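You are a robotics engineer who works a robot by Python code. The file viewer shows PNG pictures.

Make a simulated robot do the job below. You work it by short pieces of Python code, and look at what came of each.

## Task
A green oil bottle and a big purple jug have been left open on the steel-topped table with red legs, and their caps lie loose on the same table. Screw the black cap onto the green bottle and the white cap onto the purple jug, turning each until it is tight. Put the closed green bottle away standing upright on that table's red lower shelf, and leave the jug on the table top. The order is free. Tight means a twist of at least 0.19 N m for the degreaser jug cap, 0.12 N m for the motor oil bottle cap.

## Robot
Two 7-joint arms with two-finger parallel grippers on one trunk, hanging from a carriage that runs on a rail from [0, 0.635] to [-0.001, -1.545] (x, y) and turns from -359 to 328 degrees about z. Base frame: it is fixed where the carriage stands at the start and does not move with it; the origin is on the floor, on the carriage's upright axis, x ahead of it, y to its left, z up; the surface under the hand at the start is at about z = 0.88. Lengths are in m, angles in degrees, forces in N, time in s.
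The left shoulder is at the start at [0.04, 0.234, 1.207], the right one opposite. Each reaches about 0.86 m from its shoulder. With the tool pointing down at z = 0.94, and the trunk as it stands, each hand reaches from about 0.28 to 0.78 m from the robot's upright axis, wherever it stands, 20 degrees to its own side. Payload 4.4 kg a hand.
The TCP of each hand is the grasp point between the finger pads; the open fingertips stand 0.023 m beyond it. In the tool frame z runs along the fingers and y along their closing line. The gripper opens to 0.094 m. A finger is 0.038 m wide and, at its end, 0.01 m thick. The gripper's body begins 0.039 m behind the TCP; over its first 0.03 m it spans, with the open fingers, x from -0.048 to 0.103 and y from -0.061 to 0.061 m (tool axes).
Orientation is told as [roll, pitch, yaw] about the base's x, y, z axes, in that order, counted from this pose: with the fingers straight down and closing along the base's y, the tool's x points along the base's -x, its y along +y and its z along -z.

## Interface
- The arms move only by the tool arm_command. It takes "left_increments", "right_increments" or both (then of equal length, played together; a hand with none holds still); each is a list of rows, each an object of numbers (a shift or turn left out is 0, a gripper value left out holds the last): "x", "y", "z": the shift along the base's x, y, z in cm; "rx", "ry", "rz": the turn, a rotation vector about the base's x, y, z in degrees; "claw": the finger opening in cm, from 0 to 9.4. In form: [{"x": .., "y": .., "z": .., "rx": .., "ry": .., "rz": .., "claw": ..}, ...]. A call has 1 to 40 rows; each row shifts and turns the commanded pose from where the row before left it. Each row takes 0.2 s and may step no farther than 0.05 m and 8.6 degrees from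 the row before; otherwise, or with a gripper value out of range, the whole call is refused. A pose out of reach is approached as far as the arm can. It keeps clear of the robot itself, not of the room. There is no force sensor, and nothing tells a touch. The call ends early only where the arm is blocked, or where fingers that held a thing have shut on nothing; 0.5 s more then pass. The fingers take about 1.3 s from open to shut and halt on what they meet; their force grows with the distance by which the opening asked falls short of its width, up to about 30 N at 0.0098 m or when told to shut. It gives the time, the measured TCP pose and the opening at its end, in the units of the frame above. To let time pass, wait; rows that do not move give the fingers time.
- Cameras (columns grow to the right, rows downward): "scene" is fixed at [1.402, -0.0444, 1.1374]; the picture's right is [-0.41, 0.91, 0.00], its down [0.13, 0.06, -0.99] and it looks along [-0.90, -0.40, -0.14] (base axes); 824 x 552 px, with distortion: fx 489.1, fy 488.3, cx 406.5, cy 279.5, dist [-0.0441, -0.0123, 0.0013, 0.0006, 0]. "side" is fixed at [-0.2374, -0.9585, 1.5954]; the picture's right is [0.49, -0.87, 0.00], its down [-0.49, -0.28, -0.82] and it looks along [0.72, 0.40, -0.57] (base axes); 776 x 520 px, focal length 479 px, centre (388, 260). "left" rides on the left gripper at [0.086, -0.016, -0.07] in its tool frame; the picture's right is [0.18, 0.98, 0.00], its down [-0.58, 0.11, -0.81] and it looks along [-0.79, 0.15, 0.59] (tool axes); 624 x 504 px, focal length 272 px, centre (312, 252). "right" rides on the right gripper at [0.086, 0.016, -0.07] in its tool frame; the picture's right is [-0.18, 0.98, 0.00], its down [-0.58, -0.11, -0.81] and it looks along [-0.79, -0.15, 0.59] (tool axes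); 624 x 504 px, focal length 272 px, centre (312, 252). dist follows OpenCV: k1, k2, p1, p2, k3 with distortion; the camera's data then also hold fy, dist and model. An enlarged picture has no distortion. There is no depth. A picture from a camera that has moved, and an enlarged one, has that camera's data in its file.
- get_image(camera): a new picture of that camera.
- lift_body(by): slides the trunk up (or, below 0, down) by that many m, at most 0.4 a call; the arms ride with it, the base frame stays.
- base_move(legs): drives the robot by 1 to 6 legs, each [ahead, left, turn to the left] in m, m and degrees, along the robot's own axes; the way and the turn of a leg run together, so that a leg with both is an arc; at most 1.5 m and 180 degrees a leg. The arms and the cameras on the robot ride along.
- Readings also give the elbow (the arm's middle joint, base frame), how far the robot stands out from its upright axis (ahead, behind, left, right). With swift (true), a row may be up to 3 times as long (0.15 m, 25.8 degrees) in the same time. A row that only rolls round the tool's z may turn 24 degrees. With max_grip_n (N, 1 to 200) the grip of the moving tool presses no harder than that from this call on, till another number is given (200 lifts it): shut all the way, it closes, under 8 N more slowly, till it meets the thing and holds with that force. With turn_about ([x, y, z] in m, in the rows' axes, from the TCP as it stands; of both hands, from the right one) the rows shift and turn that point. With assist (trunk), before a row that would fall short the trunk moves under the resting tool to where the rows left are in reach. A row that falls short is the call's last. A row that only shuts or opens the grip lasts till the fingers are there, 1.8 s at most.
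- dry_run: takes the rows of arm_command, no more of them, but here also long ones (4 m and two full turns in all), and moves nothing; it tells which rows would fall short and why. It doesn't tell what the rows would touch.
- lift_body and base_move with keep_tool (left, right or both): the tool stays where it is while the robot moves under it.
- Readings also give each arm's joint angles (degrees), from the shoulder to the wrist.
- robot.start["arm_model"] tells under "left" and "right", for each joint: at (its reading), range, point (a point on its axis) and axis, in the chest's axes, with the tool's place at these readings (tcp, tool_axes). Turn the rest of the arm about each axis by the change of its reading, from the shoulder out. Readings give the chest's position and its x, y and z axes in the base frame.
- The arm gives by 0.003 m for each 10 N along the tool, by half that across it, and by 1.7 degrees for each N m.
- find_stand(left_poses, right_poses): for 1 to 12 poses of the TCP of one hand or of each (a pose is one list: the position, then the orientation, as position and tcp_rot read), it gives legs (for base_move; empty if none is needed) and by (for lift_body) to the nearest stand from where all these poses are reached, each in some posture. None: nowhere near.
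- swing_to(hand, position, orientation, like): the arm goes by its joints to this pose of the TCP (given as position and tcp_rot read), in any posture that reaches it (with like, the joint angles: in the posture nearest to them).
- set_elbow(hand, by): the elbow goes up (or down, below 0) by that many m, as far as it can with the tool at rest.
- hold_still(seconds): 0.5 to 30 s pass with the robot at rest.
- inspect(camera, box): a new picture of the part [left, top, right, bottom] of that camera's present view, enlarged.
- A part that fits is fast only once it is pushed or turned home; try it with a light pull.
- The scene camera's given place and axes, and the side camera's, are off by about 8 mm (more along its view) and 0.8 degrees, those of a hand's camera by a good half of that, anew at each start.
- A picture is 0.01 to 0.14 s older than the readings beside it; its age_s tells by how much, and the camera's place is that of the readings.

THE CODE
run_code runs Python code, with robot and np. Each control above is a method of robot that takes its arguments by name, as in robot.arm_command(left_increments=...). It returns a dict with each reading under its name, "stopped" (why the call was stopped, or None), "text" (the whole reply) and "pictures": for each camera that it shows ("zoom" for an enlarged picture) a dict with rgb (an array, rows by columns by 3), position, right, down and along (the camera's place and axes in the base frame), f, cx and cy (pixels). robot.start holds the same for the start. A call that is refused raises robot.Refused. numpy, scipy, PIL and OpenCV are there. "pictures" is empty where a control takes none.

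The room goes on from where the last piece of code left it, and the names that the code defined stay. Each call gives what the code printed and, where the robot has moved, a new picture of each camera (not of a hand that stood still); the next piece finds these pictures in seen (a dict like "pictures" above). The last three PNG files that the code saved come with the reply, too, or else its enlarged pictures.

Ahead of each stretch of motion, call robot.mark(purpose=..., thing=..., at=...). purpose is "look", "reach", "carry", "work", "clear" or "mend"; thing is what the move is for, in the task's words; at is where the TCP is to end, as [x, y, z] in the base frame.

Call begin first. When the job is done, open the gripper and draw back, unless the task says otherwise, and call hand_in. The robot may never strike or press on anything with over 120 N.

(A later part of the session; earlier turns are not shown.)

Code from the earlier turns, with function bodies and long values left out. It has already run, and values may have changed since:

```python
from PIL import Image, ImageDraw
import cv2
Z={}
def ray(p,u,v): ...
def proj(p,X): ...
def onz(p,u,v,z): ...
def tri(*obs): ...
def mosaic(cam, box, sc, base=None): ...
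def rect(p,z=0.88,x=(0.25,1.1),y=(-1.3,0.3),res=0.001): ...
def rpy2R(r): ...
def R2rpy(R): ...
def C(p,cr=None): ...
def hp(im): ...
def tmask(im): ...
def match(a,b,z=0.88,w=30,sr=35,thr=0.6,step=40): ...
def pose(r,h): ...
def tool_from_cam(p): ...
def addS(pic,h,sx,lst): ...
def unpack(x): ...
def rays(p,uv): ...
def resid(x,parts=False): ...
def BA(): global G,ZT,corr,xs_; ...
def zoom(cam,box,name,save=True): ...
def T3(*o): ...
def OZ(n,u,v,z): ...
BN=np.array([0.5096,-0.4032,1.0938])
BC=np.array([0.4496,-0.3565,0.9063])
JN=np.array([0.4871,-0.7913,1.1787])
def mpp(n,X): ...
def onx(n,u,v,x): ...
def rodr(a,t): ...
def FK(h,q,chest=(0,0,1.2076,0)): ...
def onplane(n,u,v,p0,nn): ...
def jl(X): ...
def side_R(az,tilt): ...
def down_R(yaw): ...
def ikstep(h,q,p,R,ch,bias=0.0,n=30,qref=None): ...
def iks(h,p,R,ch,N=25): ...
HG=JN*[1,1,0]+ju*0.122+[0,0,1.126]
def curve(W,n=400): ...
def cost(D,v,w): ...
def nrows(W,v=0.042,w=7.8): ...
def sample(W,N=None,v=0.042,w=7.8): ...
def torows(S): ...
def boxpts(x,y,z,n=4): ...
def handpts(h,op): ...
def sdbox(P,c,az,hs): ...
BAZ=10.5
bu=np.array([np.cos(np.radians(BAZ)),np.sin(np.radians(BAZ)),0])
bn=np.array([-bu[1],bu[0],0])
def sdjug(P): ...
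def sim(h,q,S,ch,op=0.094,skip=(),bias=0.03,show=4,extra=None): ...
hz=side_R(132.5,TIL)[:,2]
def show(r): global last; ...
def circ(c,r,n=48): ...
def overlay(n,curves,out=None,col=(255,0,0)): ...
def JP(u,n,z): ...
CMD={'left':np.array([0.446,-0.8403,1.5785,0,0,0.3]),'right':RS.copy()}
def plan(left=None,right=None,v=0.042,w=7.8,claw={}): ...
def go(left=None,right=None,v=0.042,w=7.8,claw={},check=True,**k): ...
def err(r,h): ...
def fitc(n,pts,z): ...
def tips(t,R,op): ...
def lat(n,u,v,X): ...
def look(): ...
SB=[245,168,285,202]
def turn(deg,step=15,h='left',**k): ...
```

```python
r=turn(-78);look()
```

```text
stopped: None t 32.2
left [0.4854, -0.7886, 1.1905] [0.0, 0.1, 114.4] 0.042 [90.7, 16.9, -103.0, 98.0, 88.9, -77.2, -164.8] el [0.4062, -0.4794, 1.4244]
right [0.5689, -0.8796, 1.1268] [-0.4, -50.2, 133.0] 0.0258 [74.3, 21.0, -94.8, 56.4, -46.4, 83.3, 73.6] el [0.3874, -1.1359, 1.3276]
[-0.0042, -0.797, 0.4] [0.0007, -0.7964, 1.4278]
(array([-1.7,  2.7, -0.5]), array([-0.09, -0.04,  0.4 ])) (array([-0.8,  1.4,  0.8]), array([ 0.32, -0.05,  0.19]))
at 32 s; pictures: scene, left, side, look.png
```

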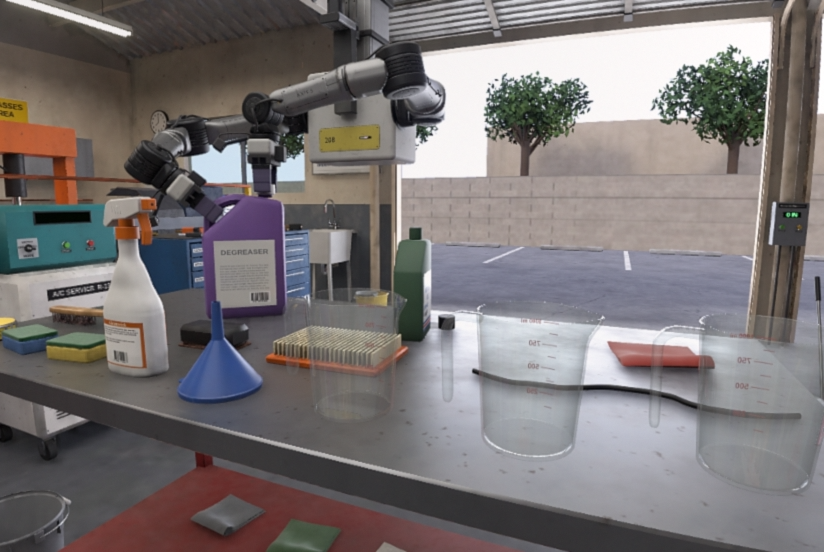

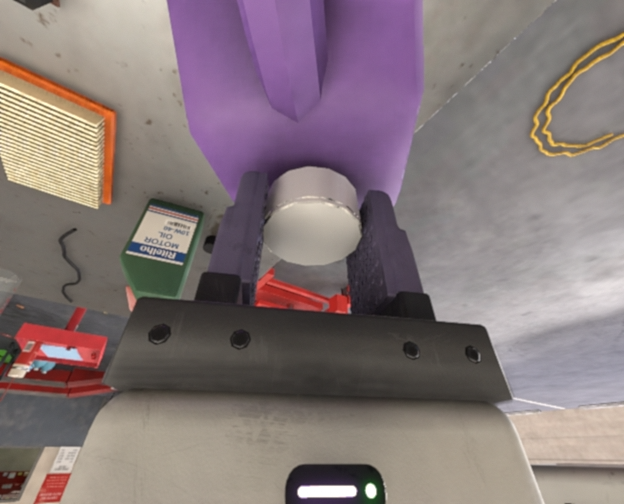

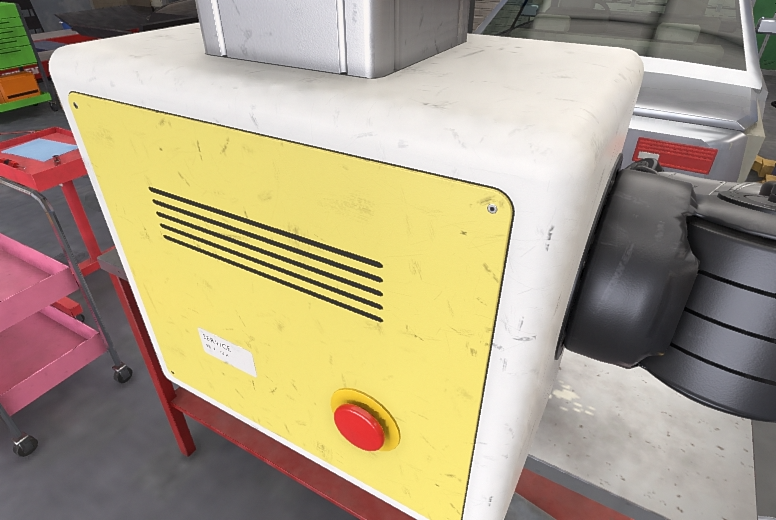

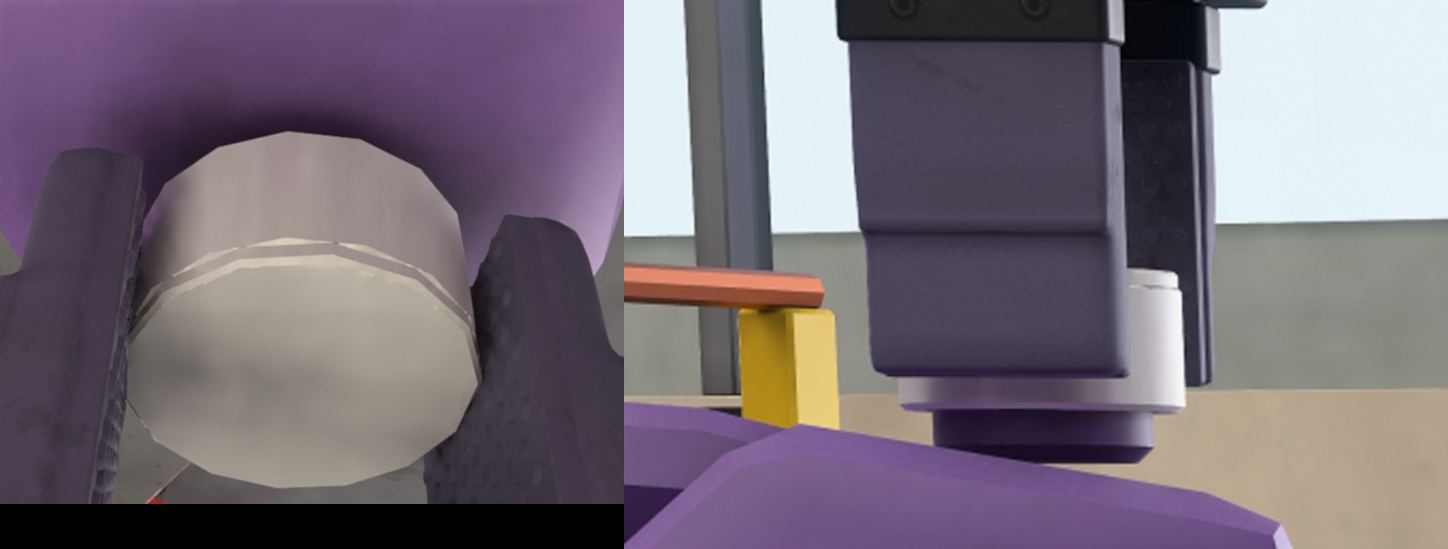

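```python
def grab(cam,name):
    p=robot.get_image(camera=cam)['pictures'][cam];p['cam']=cam;Z[name]=p;return p
def bgpics(tag,boxes): return [zoom('left',b,'bg%s%d'%(tag,i),False) for i,b in enumerate(boxes)]
def dyaw(A,B,zs):
    # true yaw change of the hand from texture on level planes (heights zs)
    out=[];sift=cv2.SIFT_create(contrastThreshold=0.01)
    PA=[];PB=[]
    for a,b,z in zip(A,B,zs):
        ka,da=sift.detectAndCompute(cv2.cvtColor(a['rgb'],cv2.COLOR_RGB2GRAY),None);kb,db=sift.detectAndCompute(cv2.cvtColor(b['rgb'],cv2.COLOR_RGB2GRAY),None)
        m=[x for x,y in cv2.BFMatcher().knnMatch(da,db,k=2) if x.distance<.75*y.distance];ca=C(a)
        PA+=[onz(ca,*ka[x.queryIdx].pt,z)[:2] for x in m];PB+=[onz(ca,*kb[x.trainIdx].pt,z)[:2] for x in m]
    M,inl=cv2.estimateAffinePartial2D(np.float32(PB)*1000,np.float32(PA)*1000,ransacReprojThreshold=2.5)
    return np.degrees(np.arctan2(M[1,0],M[0,0])),int(inl.sum()),len(PA)
BX=[[0,40,220,240],[420,0,624,180]]
A=bgpics('a',BX)
r=robot.arm_command(left_increments=[{'claw':0},{'rz':-2.5},{'rz':-2.5}],max_grip_n=26);CMD['left'][5]-=5;show(r);print(err(r,'left'),err(r,'right'))
B=bgpics('b',BX);print(dyaw(A,B,[ZT,0]));look()
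```

```text
stopped: None t 33.1
left [0.4854, -0.7884, 1.1904] [0.1, 0.3, 110.3] 0.0419 [90.6, 17.0, -102.9, 98.0, 88.7, -77.2, -168.8] el [0.4055, -0.4806, 1.4238]
right [0.5689, -0.8796, 1.1268] [-0.4, -50.2, 133.0] 0.0258 [74.3, 21.0, -94.7, 56.4, -46.4, 83.3, 73.6] el [0.3874, -1.1359, 1.3276]
[-0.0042, -0.797, 0.4] [0.0007, -0.7966, 1.4278]
(array([-1.7,  2.9, -0.6]), array([-0.32, -0.01,  1.3 ])) (array([-0.8,  1.4,  0.8]), array([ 0.32, -0.05,  0.19]))
(np.float64(-3.580377306804757), 156, 244)
at 33 s; pictures: scene, left, side, look.png
```

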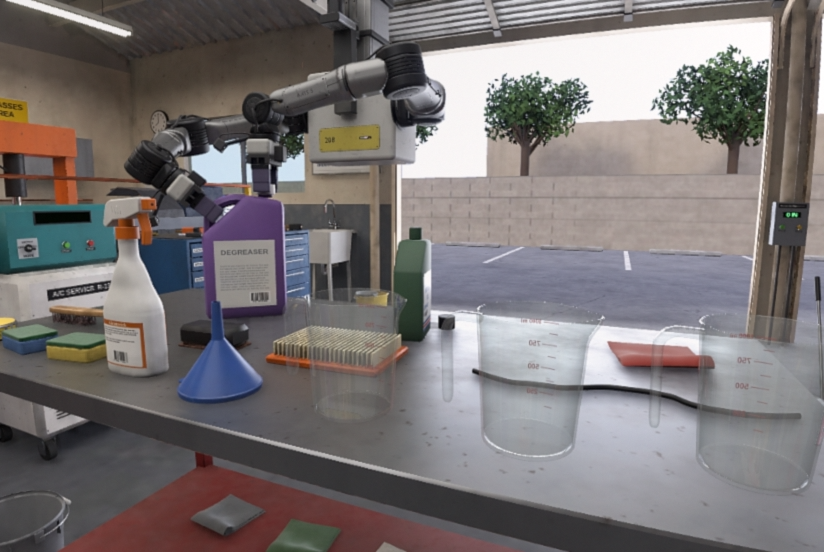

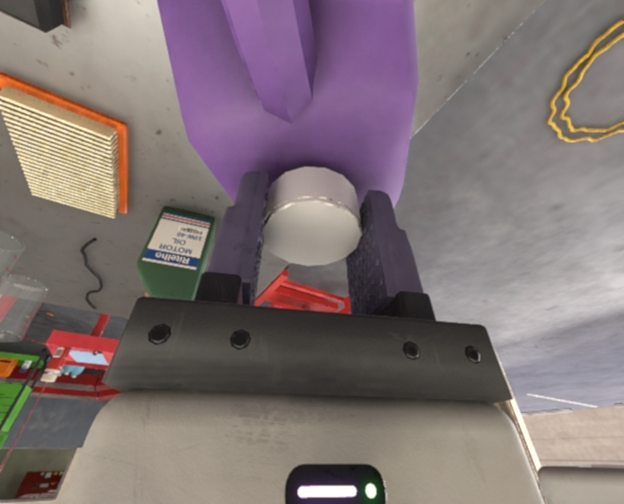

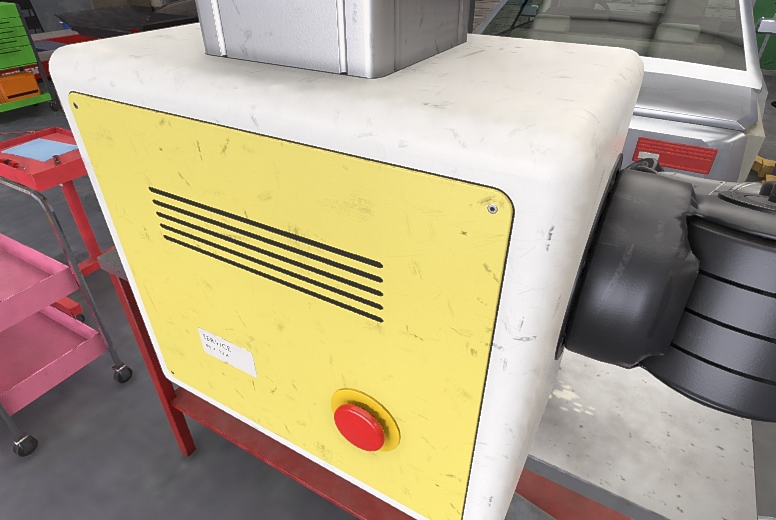

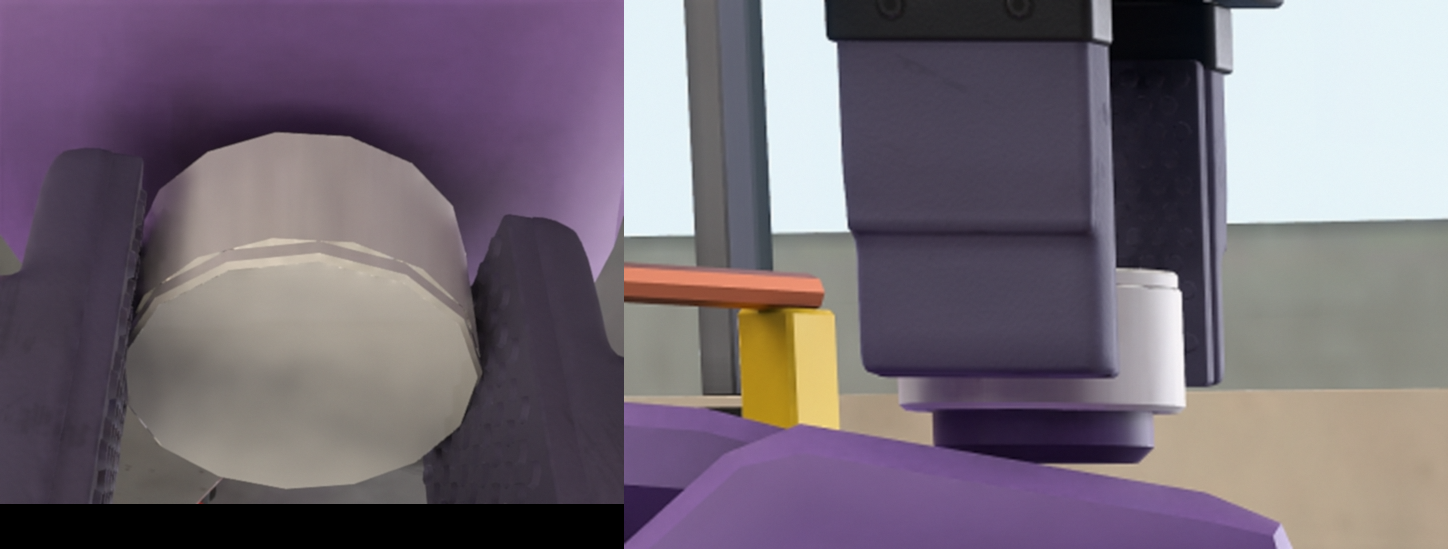

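```python
r=robot.arm_command(left_increments=[{'z':0.15},{'z':0.15}]);CMD['left'][2]+=.003;show(r);print(err(r,'left'));look()
```

```text
stopped: None t 33.7
left [0.4854, -0.7885, 1.1905] [0.0, 0.3, 110.3] 0.0419 [90.7, 17.0, -102.9, 98.1, 88.7, -77.2, -168.8] el [0.4055, -0.4806, 1.4238]
right [0.5689, -0.8796, 1.1268] [-0.4, -50.2, 133.0] 0.0258 [74.3, 21.0, -94.7, 56.5, -46.4, 83.3, 73.6] el [0.3874, -1.1359, 1.3276]
[-0.0042, -0.797, 0.4] [0.0007, -0.7965, 1.4276]
(array([-1.7,  2.8, -3.5]), array([-0.28, -0.1 ,  1.3 ]))
at 34 s; pictures: scene, side, look.png
```

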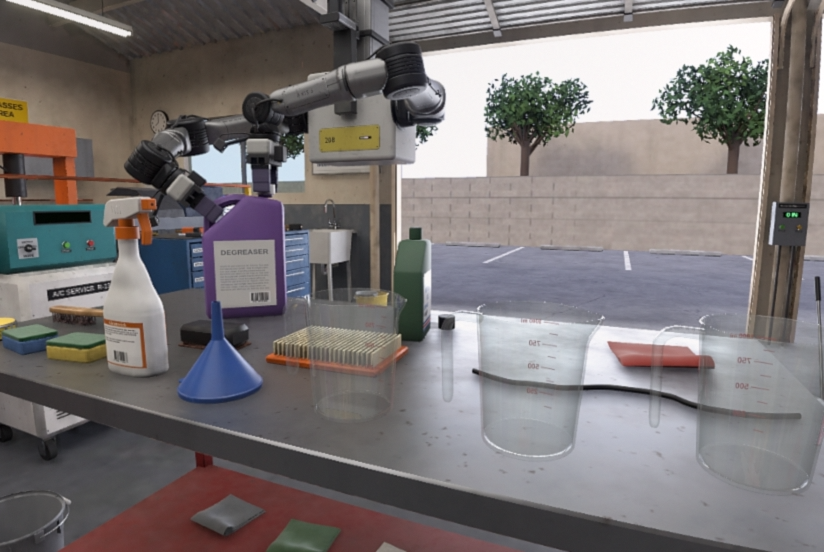

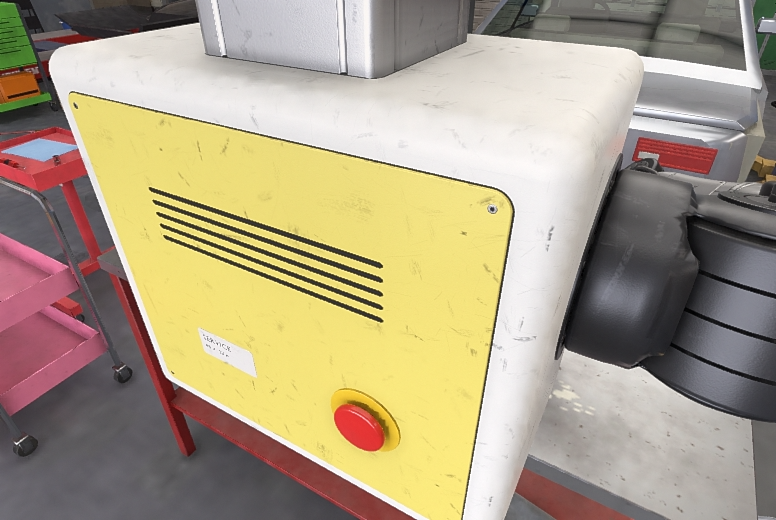

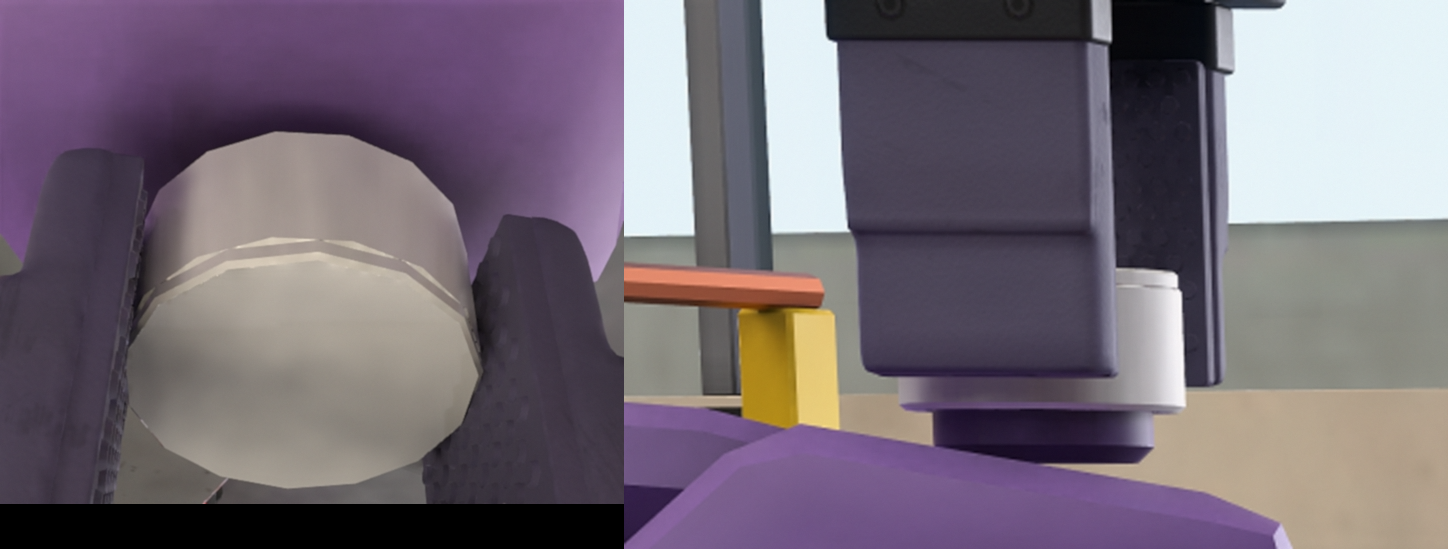

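```python
BG=BN*[1,1,0]+bu*0.004+[0,0,1.025]
WRa=[[*(HG-hz*.085),0,-50,132.5],[.56,-1.05,1.15,0,-80,100],[.40,-1.03,1.07,0,-90,50],[.335,-.90,1.05,0,-90,22]]
WLa=[[JN[0],JN[1],1.245,0,0,-251],[.48,-.775,1.275,0,0,-225],[.45,-.72,1.275,0,0,-110]]
S,kw=plan(WLa,WRa);print(len(S['left']))
ch=(0,-.797,1.427,.3)
q=sim('right',last['right_joint angles'],S['right'],ch,.06,bias=0,show=0);sim('left',last['left_joint angles'],S['left'],ch,.06,bias=0,show=0)
print(S['left'][:6])
ext=torows(np.array([WRa[-1],[*(BG-bu*.1-[0,.37,0]),0,-90,BAZ],[*(BG-[0,.37,0]),0,-90,BAZ]]))
t=robot.dry_run(right_increments=kw['right_increments']+ext,left_increments=kw['left_increments']+[{'x':0},{'x':0}])['text'];print(t)
if t=='every row is in reach':
    robot.mark(purpose='clear',thing='white cap and purple jug',at=[.45,-.72,1.275])
    A=bgpics('a',BX)
    r=robot.arm_command(left_increments=[{'claw':5.8}],right_increments=[{'claw':5.6}]);show(r);print(err(r,'left'))
    B=bgpics('b',BX);print('spring',dyaw(A,B,[ZT,0]))
    r=go(WLa,WRa,claw={'right':(10,9.0)})
    zoom('scene',[195,175,300,245],'c1')
```

```text
22
  clear {('jug', 'fing'): (0.0, 0)}
  clear {('jug', 'fing'): (0.009, 0), ('jneck', 'body'): (0.043, 0), ('jneck', 'fing'): (0.008, 0)}
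[[   0.4871   -0.7913    1.194     0.        0.     -251.    ]
 [   0.487    -0.7911    1.2078    0.        0.     -250.7381]
 [   0.4863   -0.7894    1.2352    0.        0.     -247.9098]
 [   0.4842   -0.7846    1.257     0.        0.     -240.2481]
 [   0.4821   -0.7801    1.2638    0.        0.     -232.5865]
 [   0.4801   -0.776     1.2666    0.        0.     -224.9248]]
every row is in reach
stopped: None t 34.7
left [0.4861, -0.7898, 1.1918] [-0.1, 0.3, 108.9] 0.0579 [91.1, 16.9, -103.4, 98.3, 89.1, -76.8, -170.1] el [0.4041, -0.4799, 1.4279]
right [0.5689, -0.8796, 1.1268] [-0.4, -50.2, 133.0] 0.056 [74.2, 21.0, -94.8, 56.3, -46.4, 83.2, 73.5] el [0.3863, -1.131, 1.3259]
[-0.0042, -0.797, 0.4] [-0.0011, -0.7969, 1.429]
(array([-1. ,  1.5, -2.2]), array([-0.25, -0.19, -0.1 ]))
spring (np.float64(-1.4423701482861506), 126, 231)
stopped: None t 39.9
left [0.4494, -0.717, 1.2732] [-0.1, -0.1, -110.1] 0.0579 [103.9, 28.8, -105.3, 113.3, 98.3, -77.5, -28.5] el [0.3714, -0.4075, 1.5032]
right [0.3351, -0.897, 1.0508] [-105.7, -89.6, 127.4] 0.0898 [-29.4, 8.7, -19.8, 119.4, -1.0, 1.2, -1.9] el [-0.1181, -1.0757, 1.0871]
[-0.0042, -0.797, 0.4] [-0.0002, -0.7969, 1.4264]
left err (array([-0.6,  3. , -1.8]), array([-0.06,  0.13, -0.1 ]))
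right err (array([0.1, 3. , 0.8]), array([-0.32, -0.24, -0.3 ]))
at 40 s; pictures: scene, right, left, side, c1.png
```

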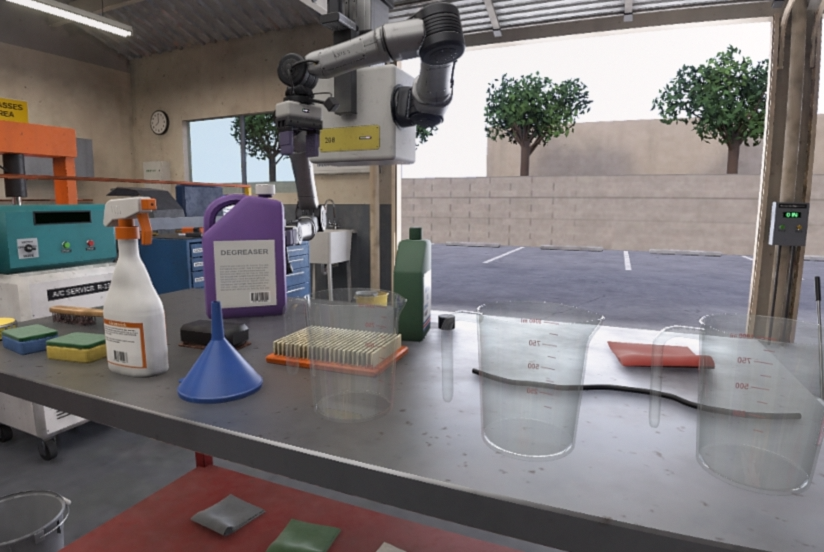

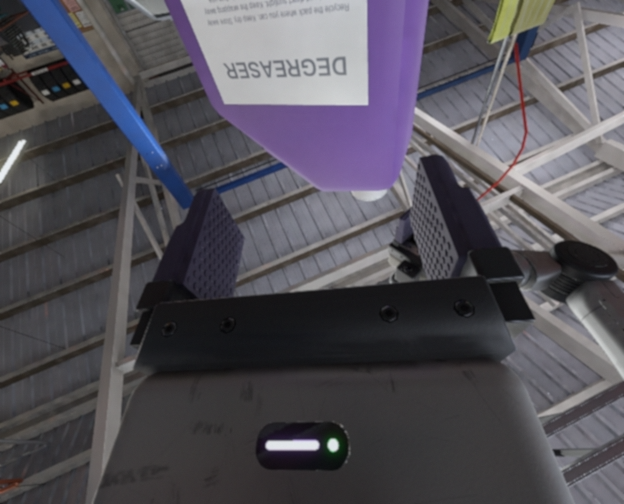

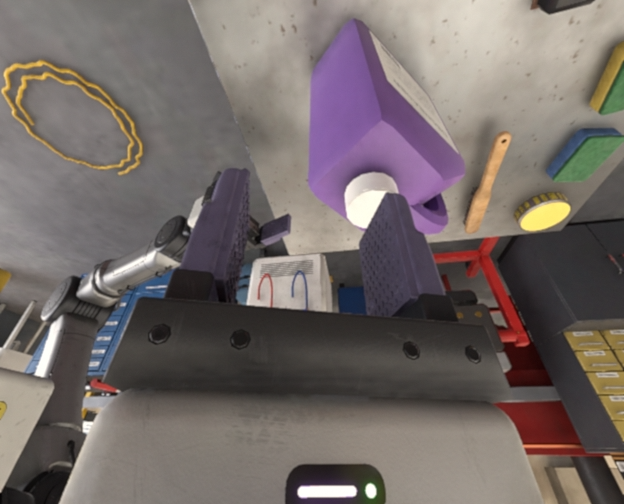

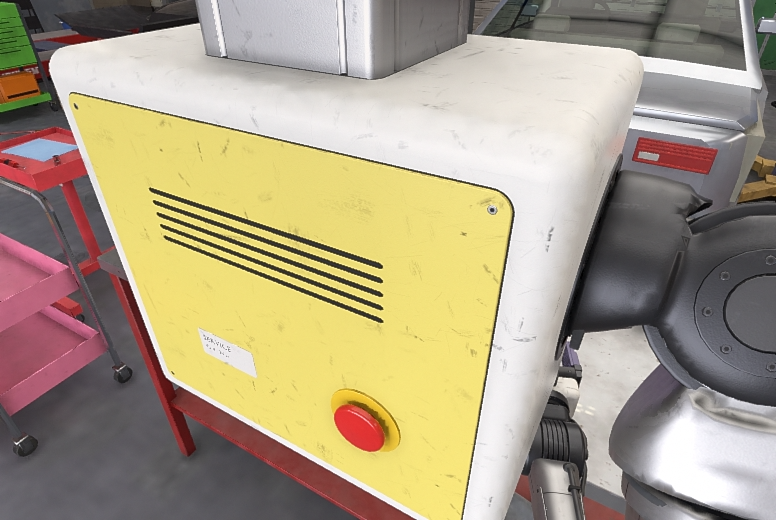

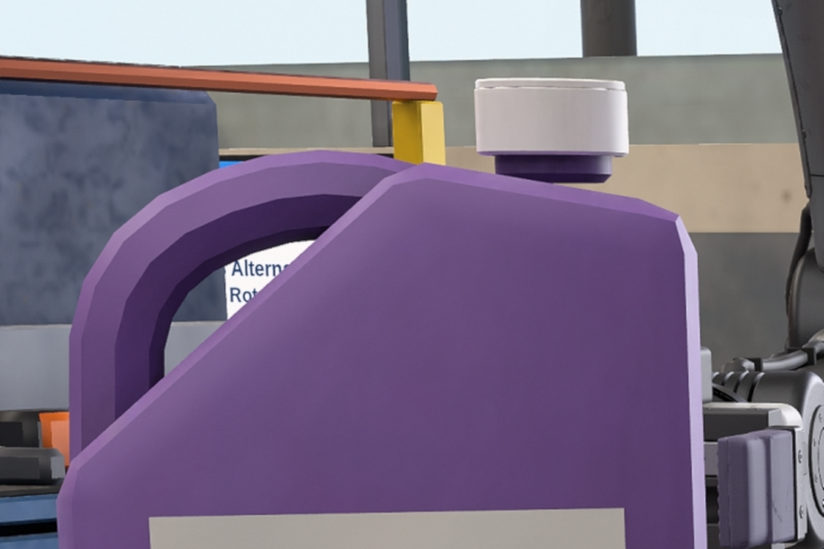

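```python
BS=np.array([0.495,-0.55,1.025])  # TCP where the bottle is held for capping
for dy in (0.38,):
    o=np.array([0,dy,0,0,0,0])
    Rw=[CMD['right']+o,[*(BG-bu*.1),0,-90,BAZ],[*BG,0,-90,BAZ],[*BS,0,-90,BAZ],[*BS,0,-90,BAZ],[*BS,0,-90,BAZ],[*BS,0,-90,BAZ],[*BS,0,-90,BAZ],[*BS,0,-90,BAZ],[*BS,0,-90,BAZ],[*BS,0,-90,BAZ],[.16,-.58,1.06,0,-90,5],[.16,-.58,.85,0,-90,5],[.38,-.585,.83,0,-90,5]]
    Lw=[CMD['left']+o,[.45,-.34,1.27,0,0,-60],[.45,-.34,1.27,0,0,-30],[.45,-.34,1.15,0,0,30],[*BC[:2],.91,0,0,30],[*BC[:2],1.16,0,0,40],[.49,-.55,1.16,0,0,82],[.49,-.55,1.11,0,0,82],[.49,-.55,1.11,0,0,-80],[.49,-.55,1.11,0,0,-240],[.42,-.35,1.45,0,0,-240]]
    Lw+= [Lw[-1]]*3
    t=robot.dry_run(right_increments=torows(np.array(Rw,float)),left_increments=torows(np.array(Lw,float)))['text'];print(dy,t)
if t=='every row is in reach':
    robot.mark(purpose='reach',thing='green oil bottle',at=BG.tolist())
    r=robot.base_move(legs=[[0,dy,0]]);show(r)
```

```text
0.38 every row is in reach
stopped: None t 42.6
left [0.4491, -0.3393, 1.2736] [-0.1, -0.1, -109.8] 0.0579 [103.9, 28.8, -105.2, 113.2, 98.3, -77.5, -28.5] el [0.3719, -0.0277, 1.5035]
right [0.337, -0.5176, 1.051] [-165.2, -90.0, -172.5] 0.0898 [-29.4, 8.7, -19.9, 119.4, -0.8, 1.1, -1.7] el [-0.1117, -0.7037, 1.0881]
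[-0.0001, -0.421, 0.7] [-0.0009, -0.4207, 1.4278]
at 43 s; pictures: scene, right, left, side
```

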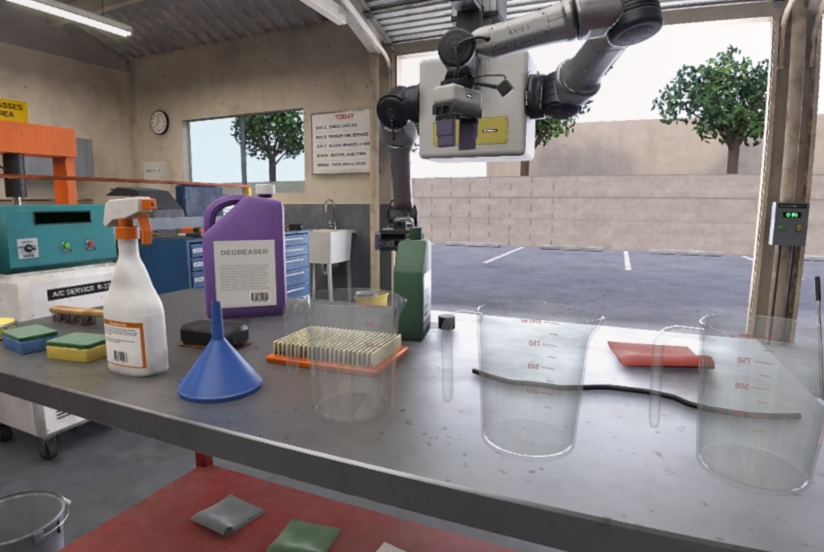

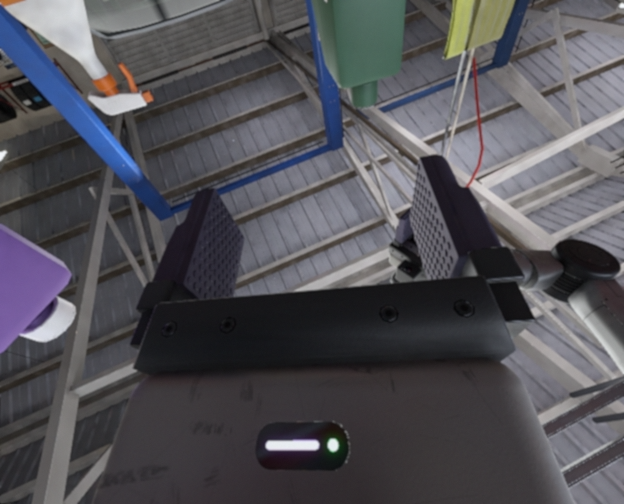

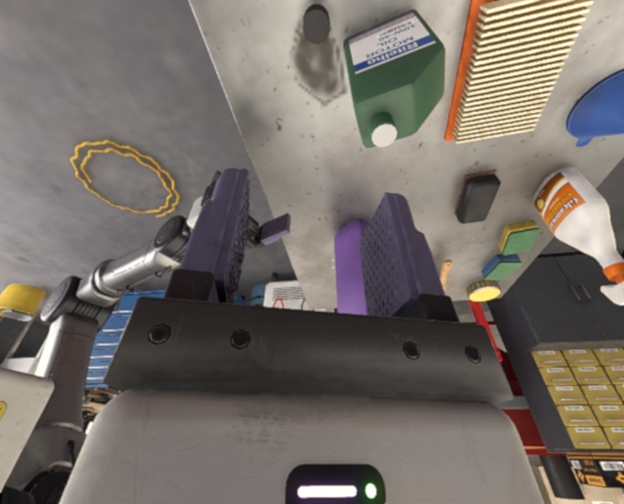

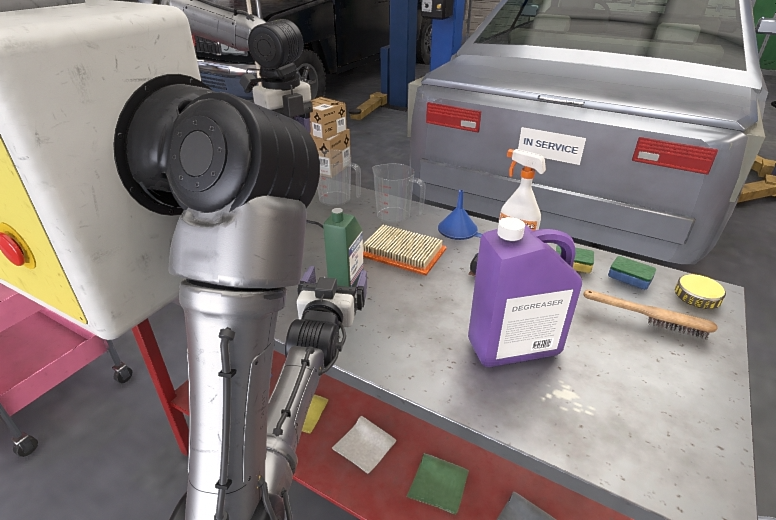

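```python
def BP(u,n,z): return BN*[1,1,0]+bu*u+bn*n+[0,0,z]
zoom('left',[290,0,460,160],'l1',False);overlay('l1',[circ(BN,.012),circ(BC,.018)]+[np.linspace(BP(-.025,.029,z),BP(.075,.029,z),20) for z in (0.885,1.0)])
zoom('right',[290,0,430,120],'r1',False);overlay('r1',[circ(BN,.012)]+[np.linspace(BP(-.02,n,.95),BP(-.02,n,1.06),20) for n in (-.029,.029)])
tl,Rl=tool_from_cam(Z['l1']);tr,Rr=tool_from_cam(Z['r1']);print(tl,R2rpy(Rl),tr,Rr,pose(last,'right')[1])
```

```text
[ 0.449  -0.3395  1.2738] [  -0.1073   -0.1112 -109.67  ] [ 0.3367 -0.5191  1.0523] [[-0.0004 -0.3776  0.9259]
 [ 0.0007  0.9259  0.3776]
 [-1.      0.0007 -0.0002]] [[ 0.     -0.3795  0.9252]
 [ 0.      0.9252  0.3795]
 [-1.     -0.      0.    ]]
at 43 s; pictures: l1.png, r1.png
```

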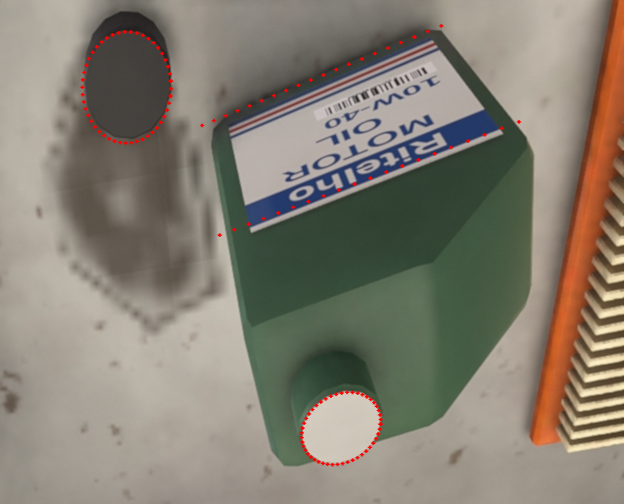

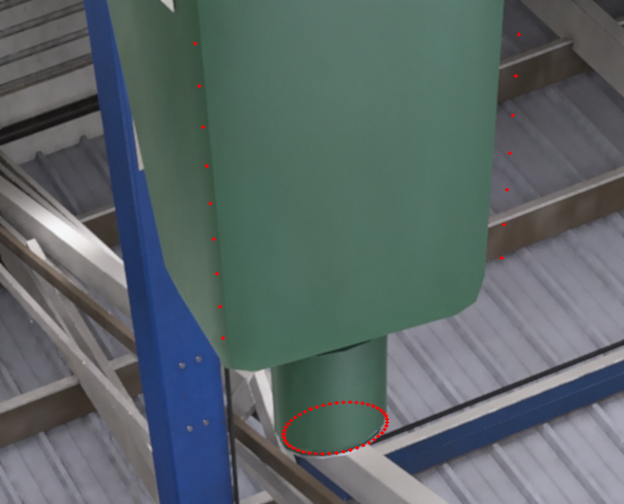

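```python
a,b=OZ('l1',252,232,1.003),OZ('l1',503,133,1.003);c,d=OZ('l1',228,126,.893),OZ('l1',433,41,.893)
az=[np.degrees(np.arctan2(*(v[1::-1]))) for v in (b-a,d-c)];print(az)
BAZ=float(np.clip(np.mean(az+[10.5]),10,12));bu=np.array([np.cos(np.radians(BAZ)),np.sin(np.radians(BAZ)),0]);bn=np.array([-bu[1],bu[0],0])
BG=BP(.006,0,1.025)
CMD['left']=np.array([.4491,-.3394,1.2737,-.1,-.1,-109.75]);CMD['right']=np.array([.3368,-.5184,1.0515,0,-90,22.25])
r=go(left=[[.445,-.34,1.26,0,0,-30]],right=[[*(BG-bu*.125),0,-90,BAZ],[*(BG-bu*.075),0,-90,BAZ],[*BG,0,-90,BAZ]],v=0.03)
zoom('right',[160,60,480,320],'r1',False);tr,Rr=tool_from_cam(Z['r1']);print(tr,BG)
overlay('r1',[np.linspace(tr+Rr@[.05,n,-.022],tr+Rr@[-.035,n,-.022],20) for n in (-.0275,.0275)]);
```

```text
[np.float64(11.423681859965706), np.float64(10.570851470548806)]
stopped: None t 48.0
left [0.4445, -0.3396, 1.2616] [0.1, 0.0, -30.2] 0.0579 [106.0, 27.7, -109.6, 114.1, 98.3, -73.6, 51.9] el [0.3718, -0.0347, 1.5106]
right [0.5161, -0.4026, 1.0248] [-141.4, -89.9, 152.3] 0.0898 [0.9, -6.4, -29.0, 86.0, 84.3, 19.0, -89.6] el [0.0735, -0.5999, 1.0579]
[-0.0001, -0.4206, 0.7] [-0.001, -0.4203, 1.4275]
left err (array([-0.5,  0.4,  1.6]), array([ 0.09, -0.05, -0.2 ]))
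right err (array([ 0.6, -0.5, -0.2]), array([-0.05, -0.09,  0.07]))
[ 0.5148 -0.4027  1.0273] [ 0.5155 -0.4021  1.025 ]
at 48 s; pictures: scene, right, left, side, r1.png
```

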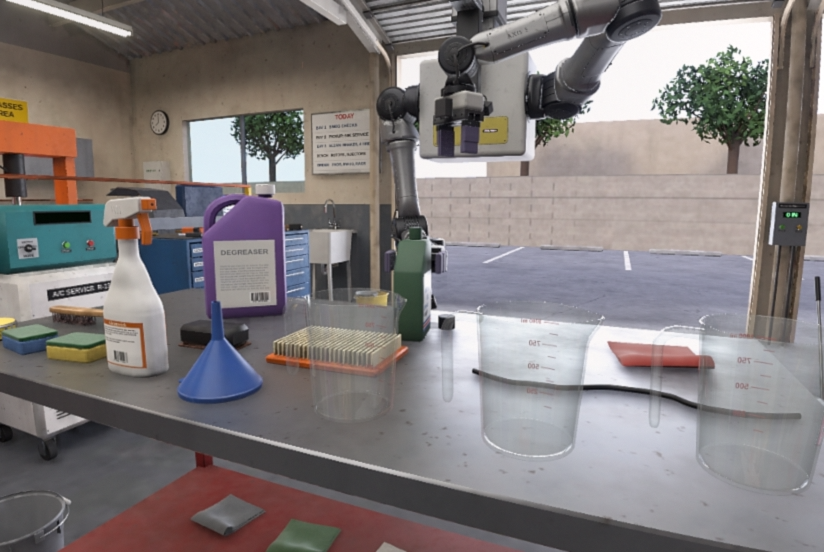

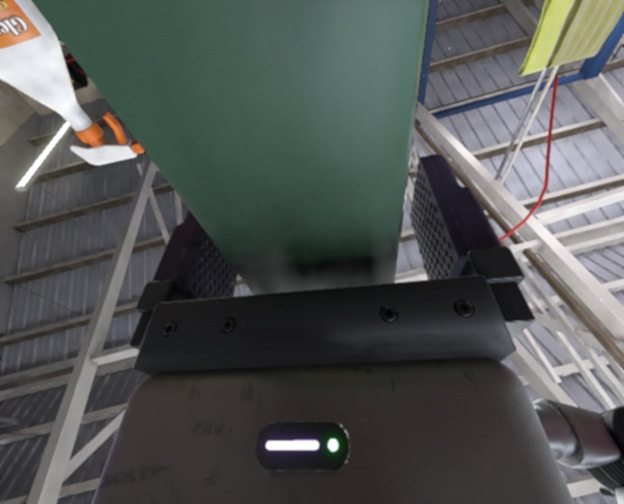

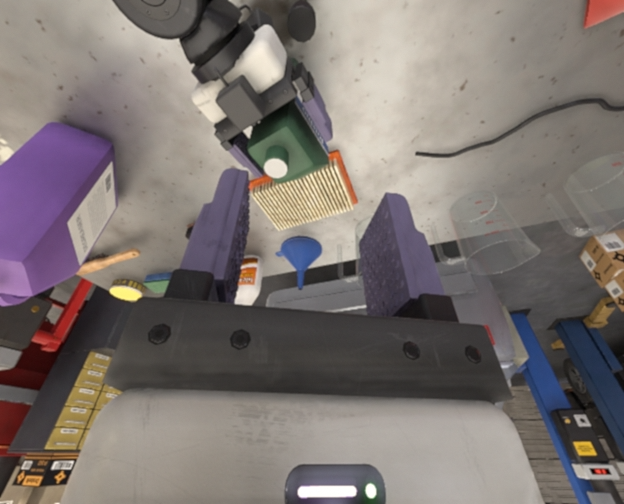

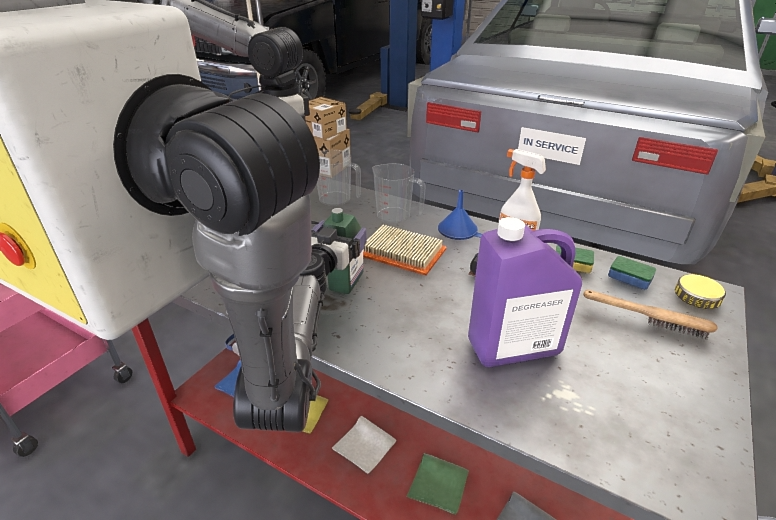

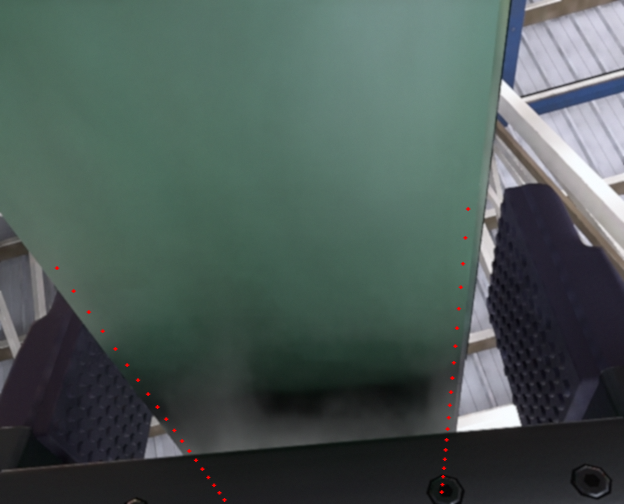

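```python
WR=[[*(BG+[0,0,.018]),0,-90,BAZ],[*(BS+[0,0,.018]),0,-90,BAZ],[*BS,0,-90,BAZ]]
WL=[[.443,-.335,1.17,0,0,18],[BC[0],BC[1],1.08,0,0,22],[BC[0],BC[1],.985,0,0,22]]
S,kw=plan(WL,WR,v=0.035)
from scipy.spatial.distance import cdist
load=(boxpts((-.029,.073),(-.029,.029),(-.145,.07),6)[:,[2,1,0]])*[-1,1,1]
print([round(cdist(a[:3]+np.vstack(handpts('left',.058))@rpy2R(a[3:]).T,b[:3]+np.vstack([*handpts('right',.058),load,boxpts((-.05,.05),(-.05,.05),(-.22,-.1))])@rpy2R(b[3:]).T).min(),3) for a,b in zip(S['left'],S['right'])])
r=robot.arm_command(right_increments=[{'claw':0}],max_grip_n=30);show(r)
assert 0.045<r['right_opening']<0.065
robot.mark(purpose='carry',thing='green oil bottle, aside to free the black cap',at=BS.tolist())
r=go(WL,WR,v=0.035)
zoom('left',[220,50,400,200],'l1',False);tl,Rl=tool_from_cam(Z['l1']);overlay('l1',[circ(BC,.018)]);print(tl)
zoom('scene',[320,215,490,345],'c1',False);overlay('c1',[tips(CMD['left'][:3],Rl,.058),circ(BC,.018),circ(BN+BS-BG,.012)]);
```

```text
[np.float64(0.146), np.float64(0.137), np.float64(0.122), np.float64(0.103), np.float64(0.09), np.float64(0.082), np.float64(0.081), np.float64(0.083), np.float64(0.071), np.float64(0.074), np.float64(0.076), np.float64(0.085), np.float64(0.091), np.float64(0.093)]
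stopped: None t 49.5
left [0.4446, -0.3392, 1.2616] [0.2, 0.0, -30.2] 0.0579 [106.0, 27.7, -109.6, 114.1, 98.3, -73.6, 51.9] el [0.3718, -0.0347, 1.5106]
right [0.5159, -0.4021, 1.025] [-177.5, -89.8, -171.5] 0.058 [0.9, -6.3, -29.0, 86.1, 84.3, 18.8, -89.5] el [0.0755, -0.5983, 1.0547]
[-0.0001, -0.4206, 0.7] [0.0006, -0.4195, 1.427]
stopped: None t 53.0
left [0.4481, -0.3551, 0.9857] [-0.4, 0.0, 21.9] 0.0579 [79.6, 16.8, -124.2, 94.1, 74.4, -54.2, 106.7] el [0.3923, -0.1013, 1.3391]
right [0.4951, -0.5519, 1.0253] [-169.1, -89.8, 179.6] 0.058 [-8.0, 2.3, -13.7, 99.2, 98.0, 4.1, -97.7] el [0.0187, -0.6644, 1.0515]
[-0.0001, -0.4207, 0.7] [0.0004, -0.4198, 1.4273]
left err (array([-1.5,  1.4,  0.7]), array([-0.37, -0.15, -0.1 ]))
right err (array([ 0.1, -1.9,  0.3]), array([-0.  , -0.2 , -0.33]))
[ 0.4488 -0.356   0.9857]
at 53 s; pictures: scene, right, left, side, l1.png, c1.png
```

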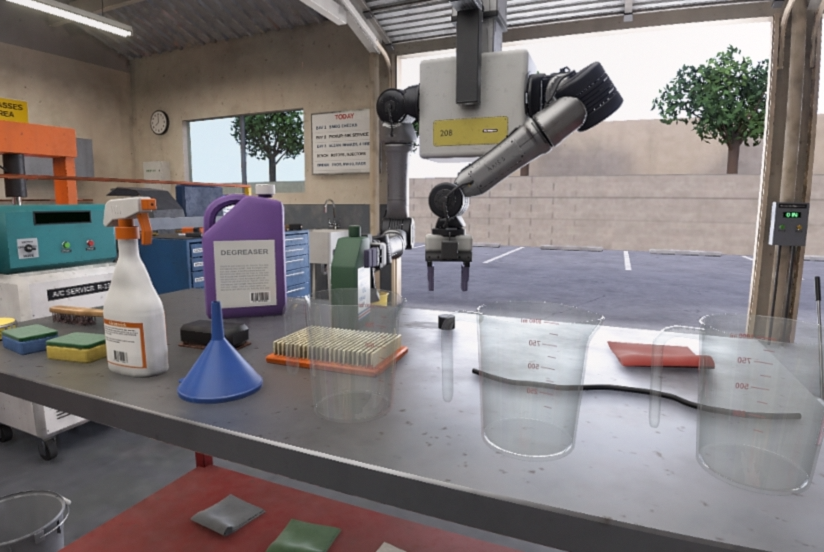

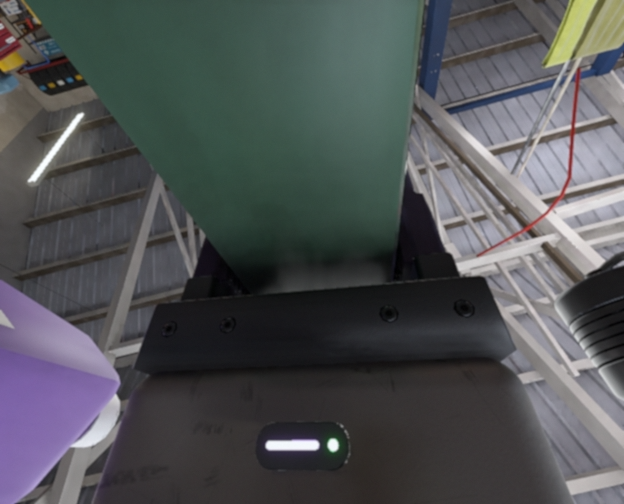

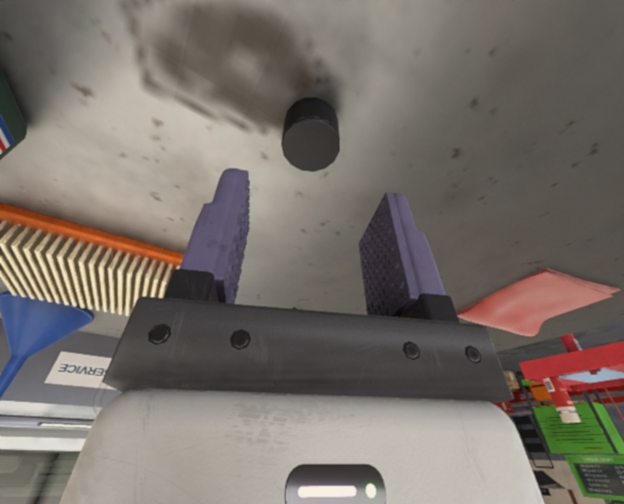

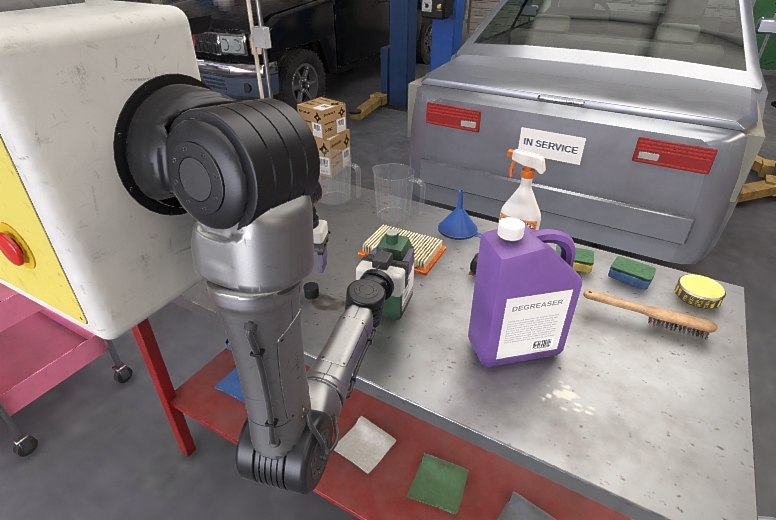

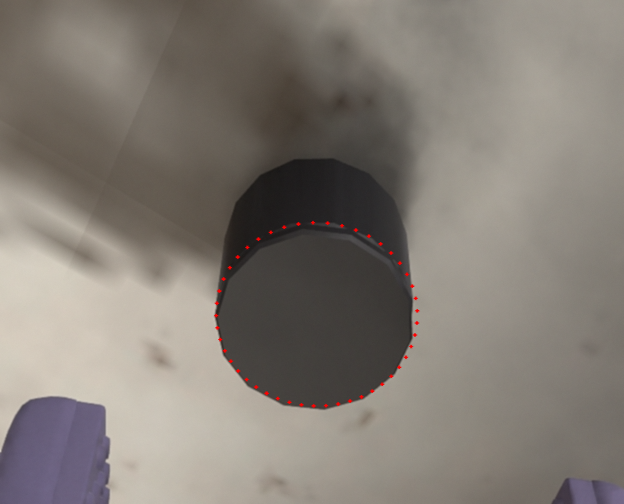

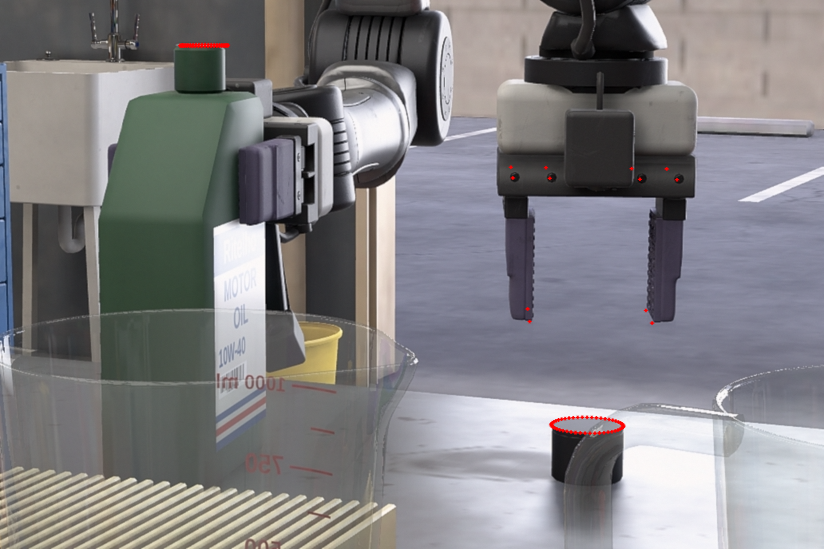

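```python
c,rad=fitc('l1',[(216,315),(223,354),(248,386),(284,405),(326,409),(364,398),(394,374),(412,339),(304,227),(262,241)],0.9055)
print(c,rad,c-tl,R2rpy(Rl))
zoom('side',[365,215,425,265],'s1')
d=(c-tl)[:2]
CMD['left'][:3]=[BC[0]-d[0],BC[1]-d[1],.9854];CMD['left'][3:5]=0.5*(R2rpy(Rl)[:2]+np.array(last['left_tcp_rot'][:2]))*0.7
robot.mark(purpose='reach',thing='black cap',at=[BC[0],BC[1],.9125])
r=go(left=[[BC[0],BC[1],.9125,0,0,22]],v=0.025)
r=robot.arm_command(left_increments=[{'claw':0}],max_grip_n=20);show(r)
zoom('left',[245,130,385,270],'l1',False);tl,Rl=tool_from_cam(Z['l1']);overlay('l1',[circ(tl-[0,0,.0065],.0175)]);
```

```text
[ 0.4509 -0.356   0.9055] 0.01808387872724045 [ 0.0021 -0.     -0.0802] [-0.2946 -0.0525 21.9024]
stopped: None t 54.5
left [0.4505, -0.3569, 0.914] [0.1, 0.0, 21.8] 0.0579 [71.7, 12.9, -125.8, 82.4, 73.0, -49.9, 102.8] el [0.3831, -0.1243, 1.2922]
right [0.4953, -0.5523, 1.0253] [-175.3, -89.6, -174.4] 0.058 [-8.1, 2.3, -13.7, 99.1, 97.3, 4.0, -97.0] el [0.0187, -0.6644, 1.0515]
[-0.0001, -0.4207, 0.7] [0.0005, -0.4199, 1.4272]
left err (array([ 0.9, -0.4,  1.5]), array([ 0.09,  0.04, -0.2 ]))
stopped: None t 56.4
left [0.4508, -0.3569, 0.9131] [0.1, 0.0, 21.8] 0.0344 [71.6, 13.1, -125.7, 82.5, 73.0, -49.9, 102.8] el [0.3818, -0.1238, 1.2922]
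right [0.4954, -0.552, 1.0253] [-168.9, -89.8, 179.2] 0.058 [-7.9, 2.6, -14.0, 99.1, 97.8, 4.5, -97.3] el [0.0204, -0.6661, 1.0508]
[-0.0001, -0.4206, 0.7] [0.0004, -0.4197, 1.4273]
at 56 s; pictures: scene, left, side, s1.png, l1.png
```

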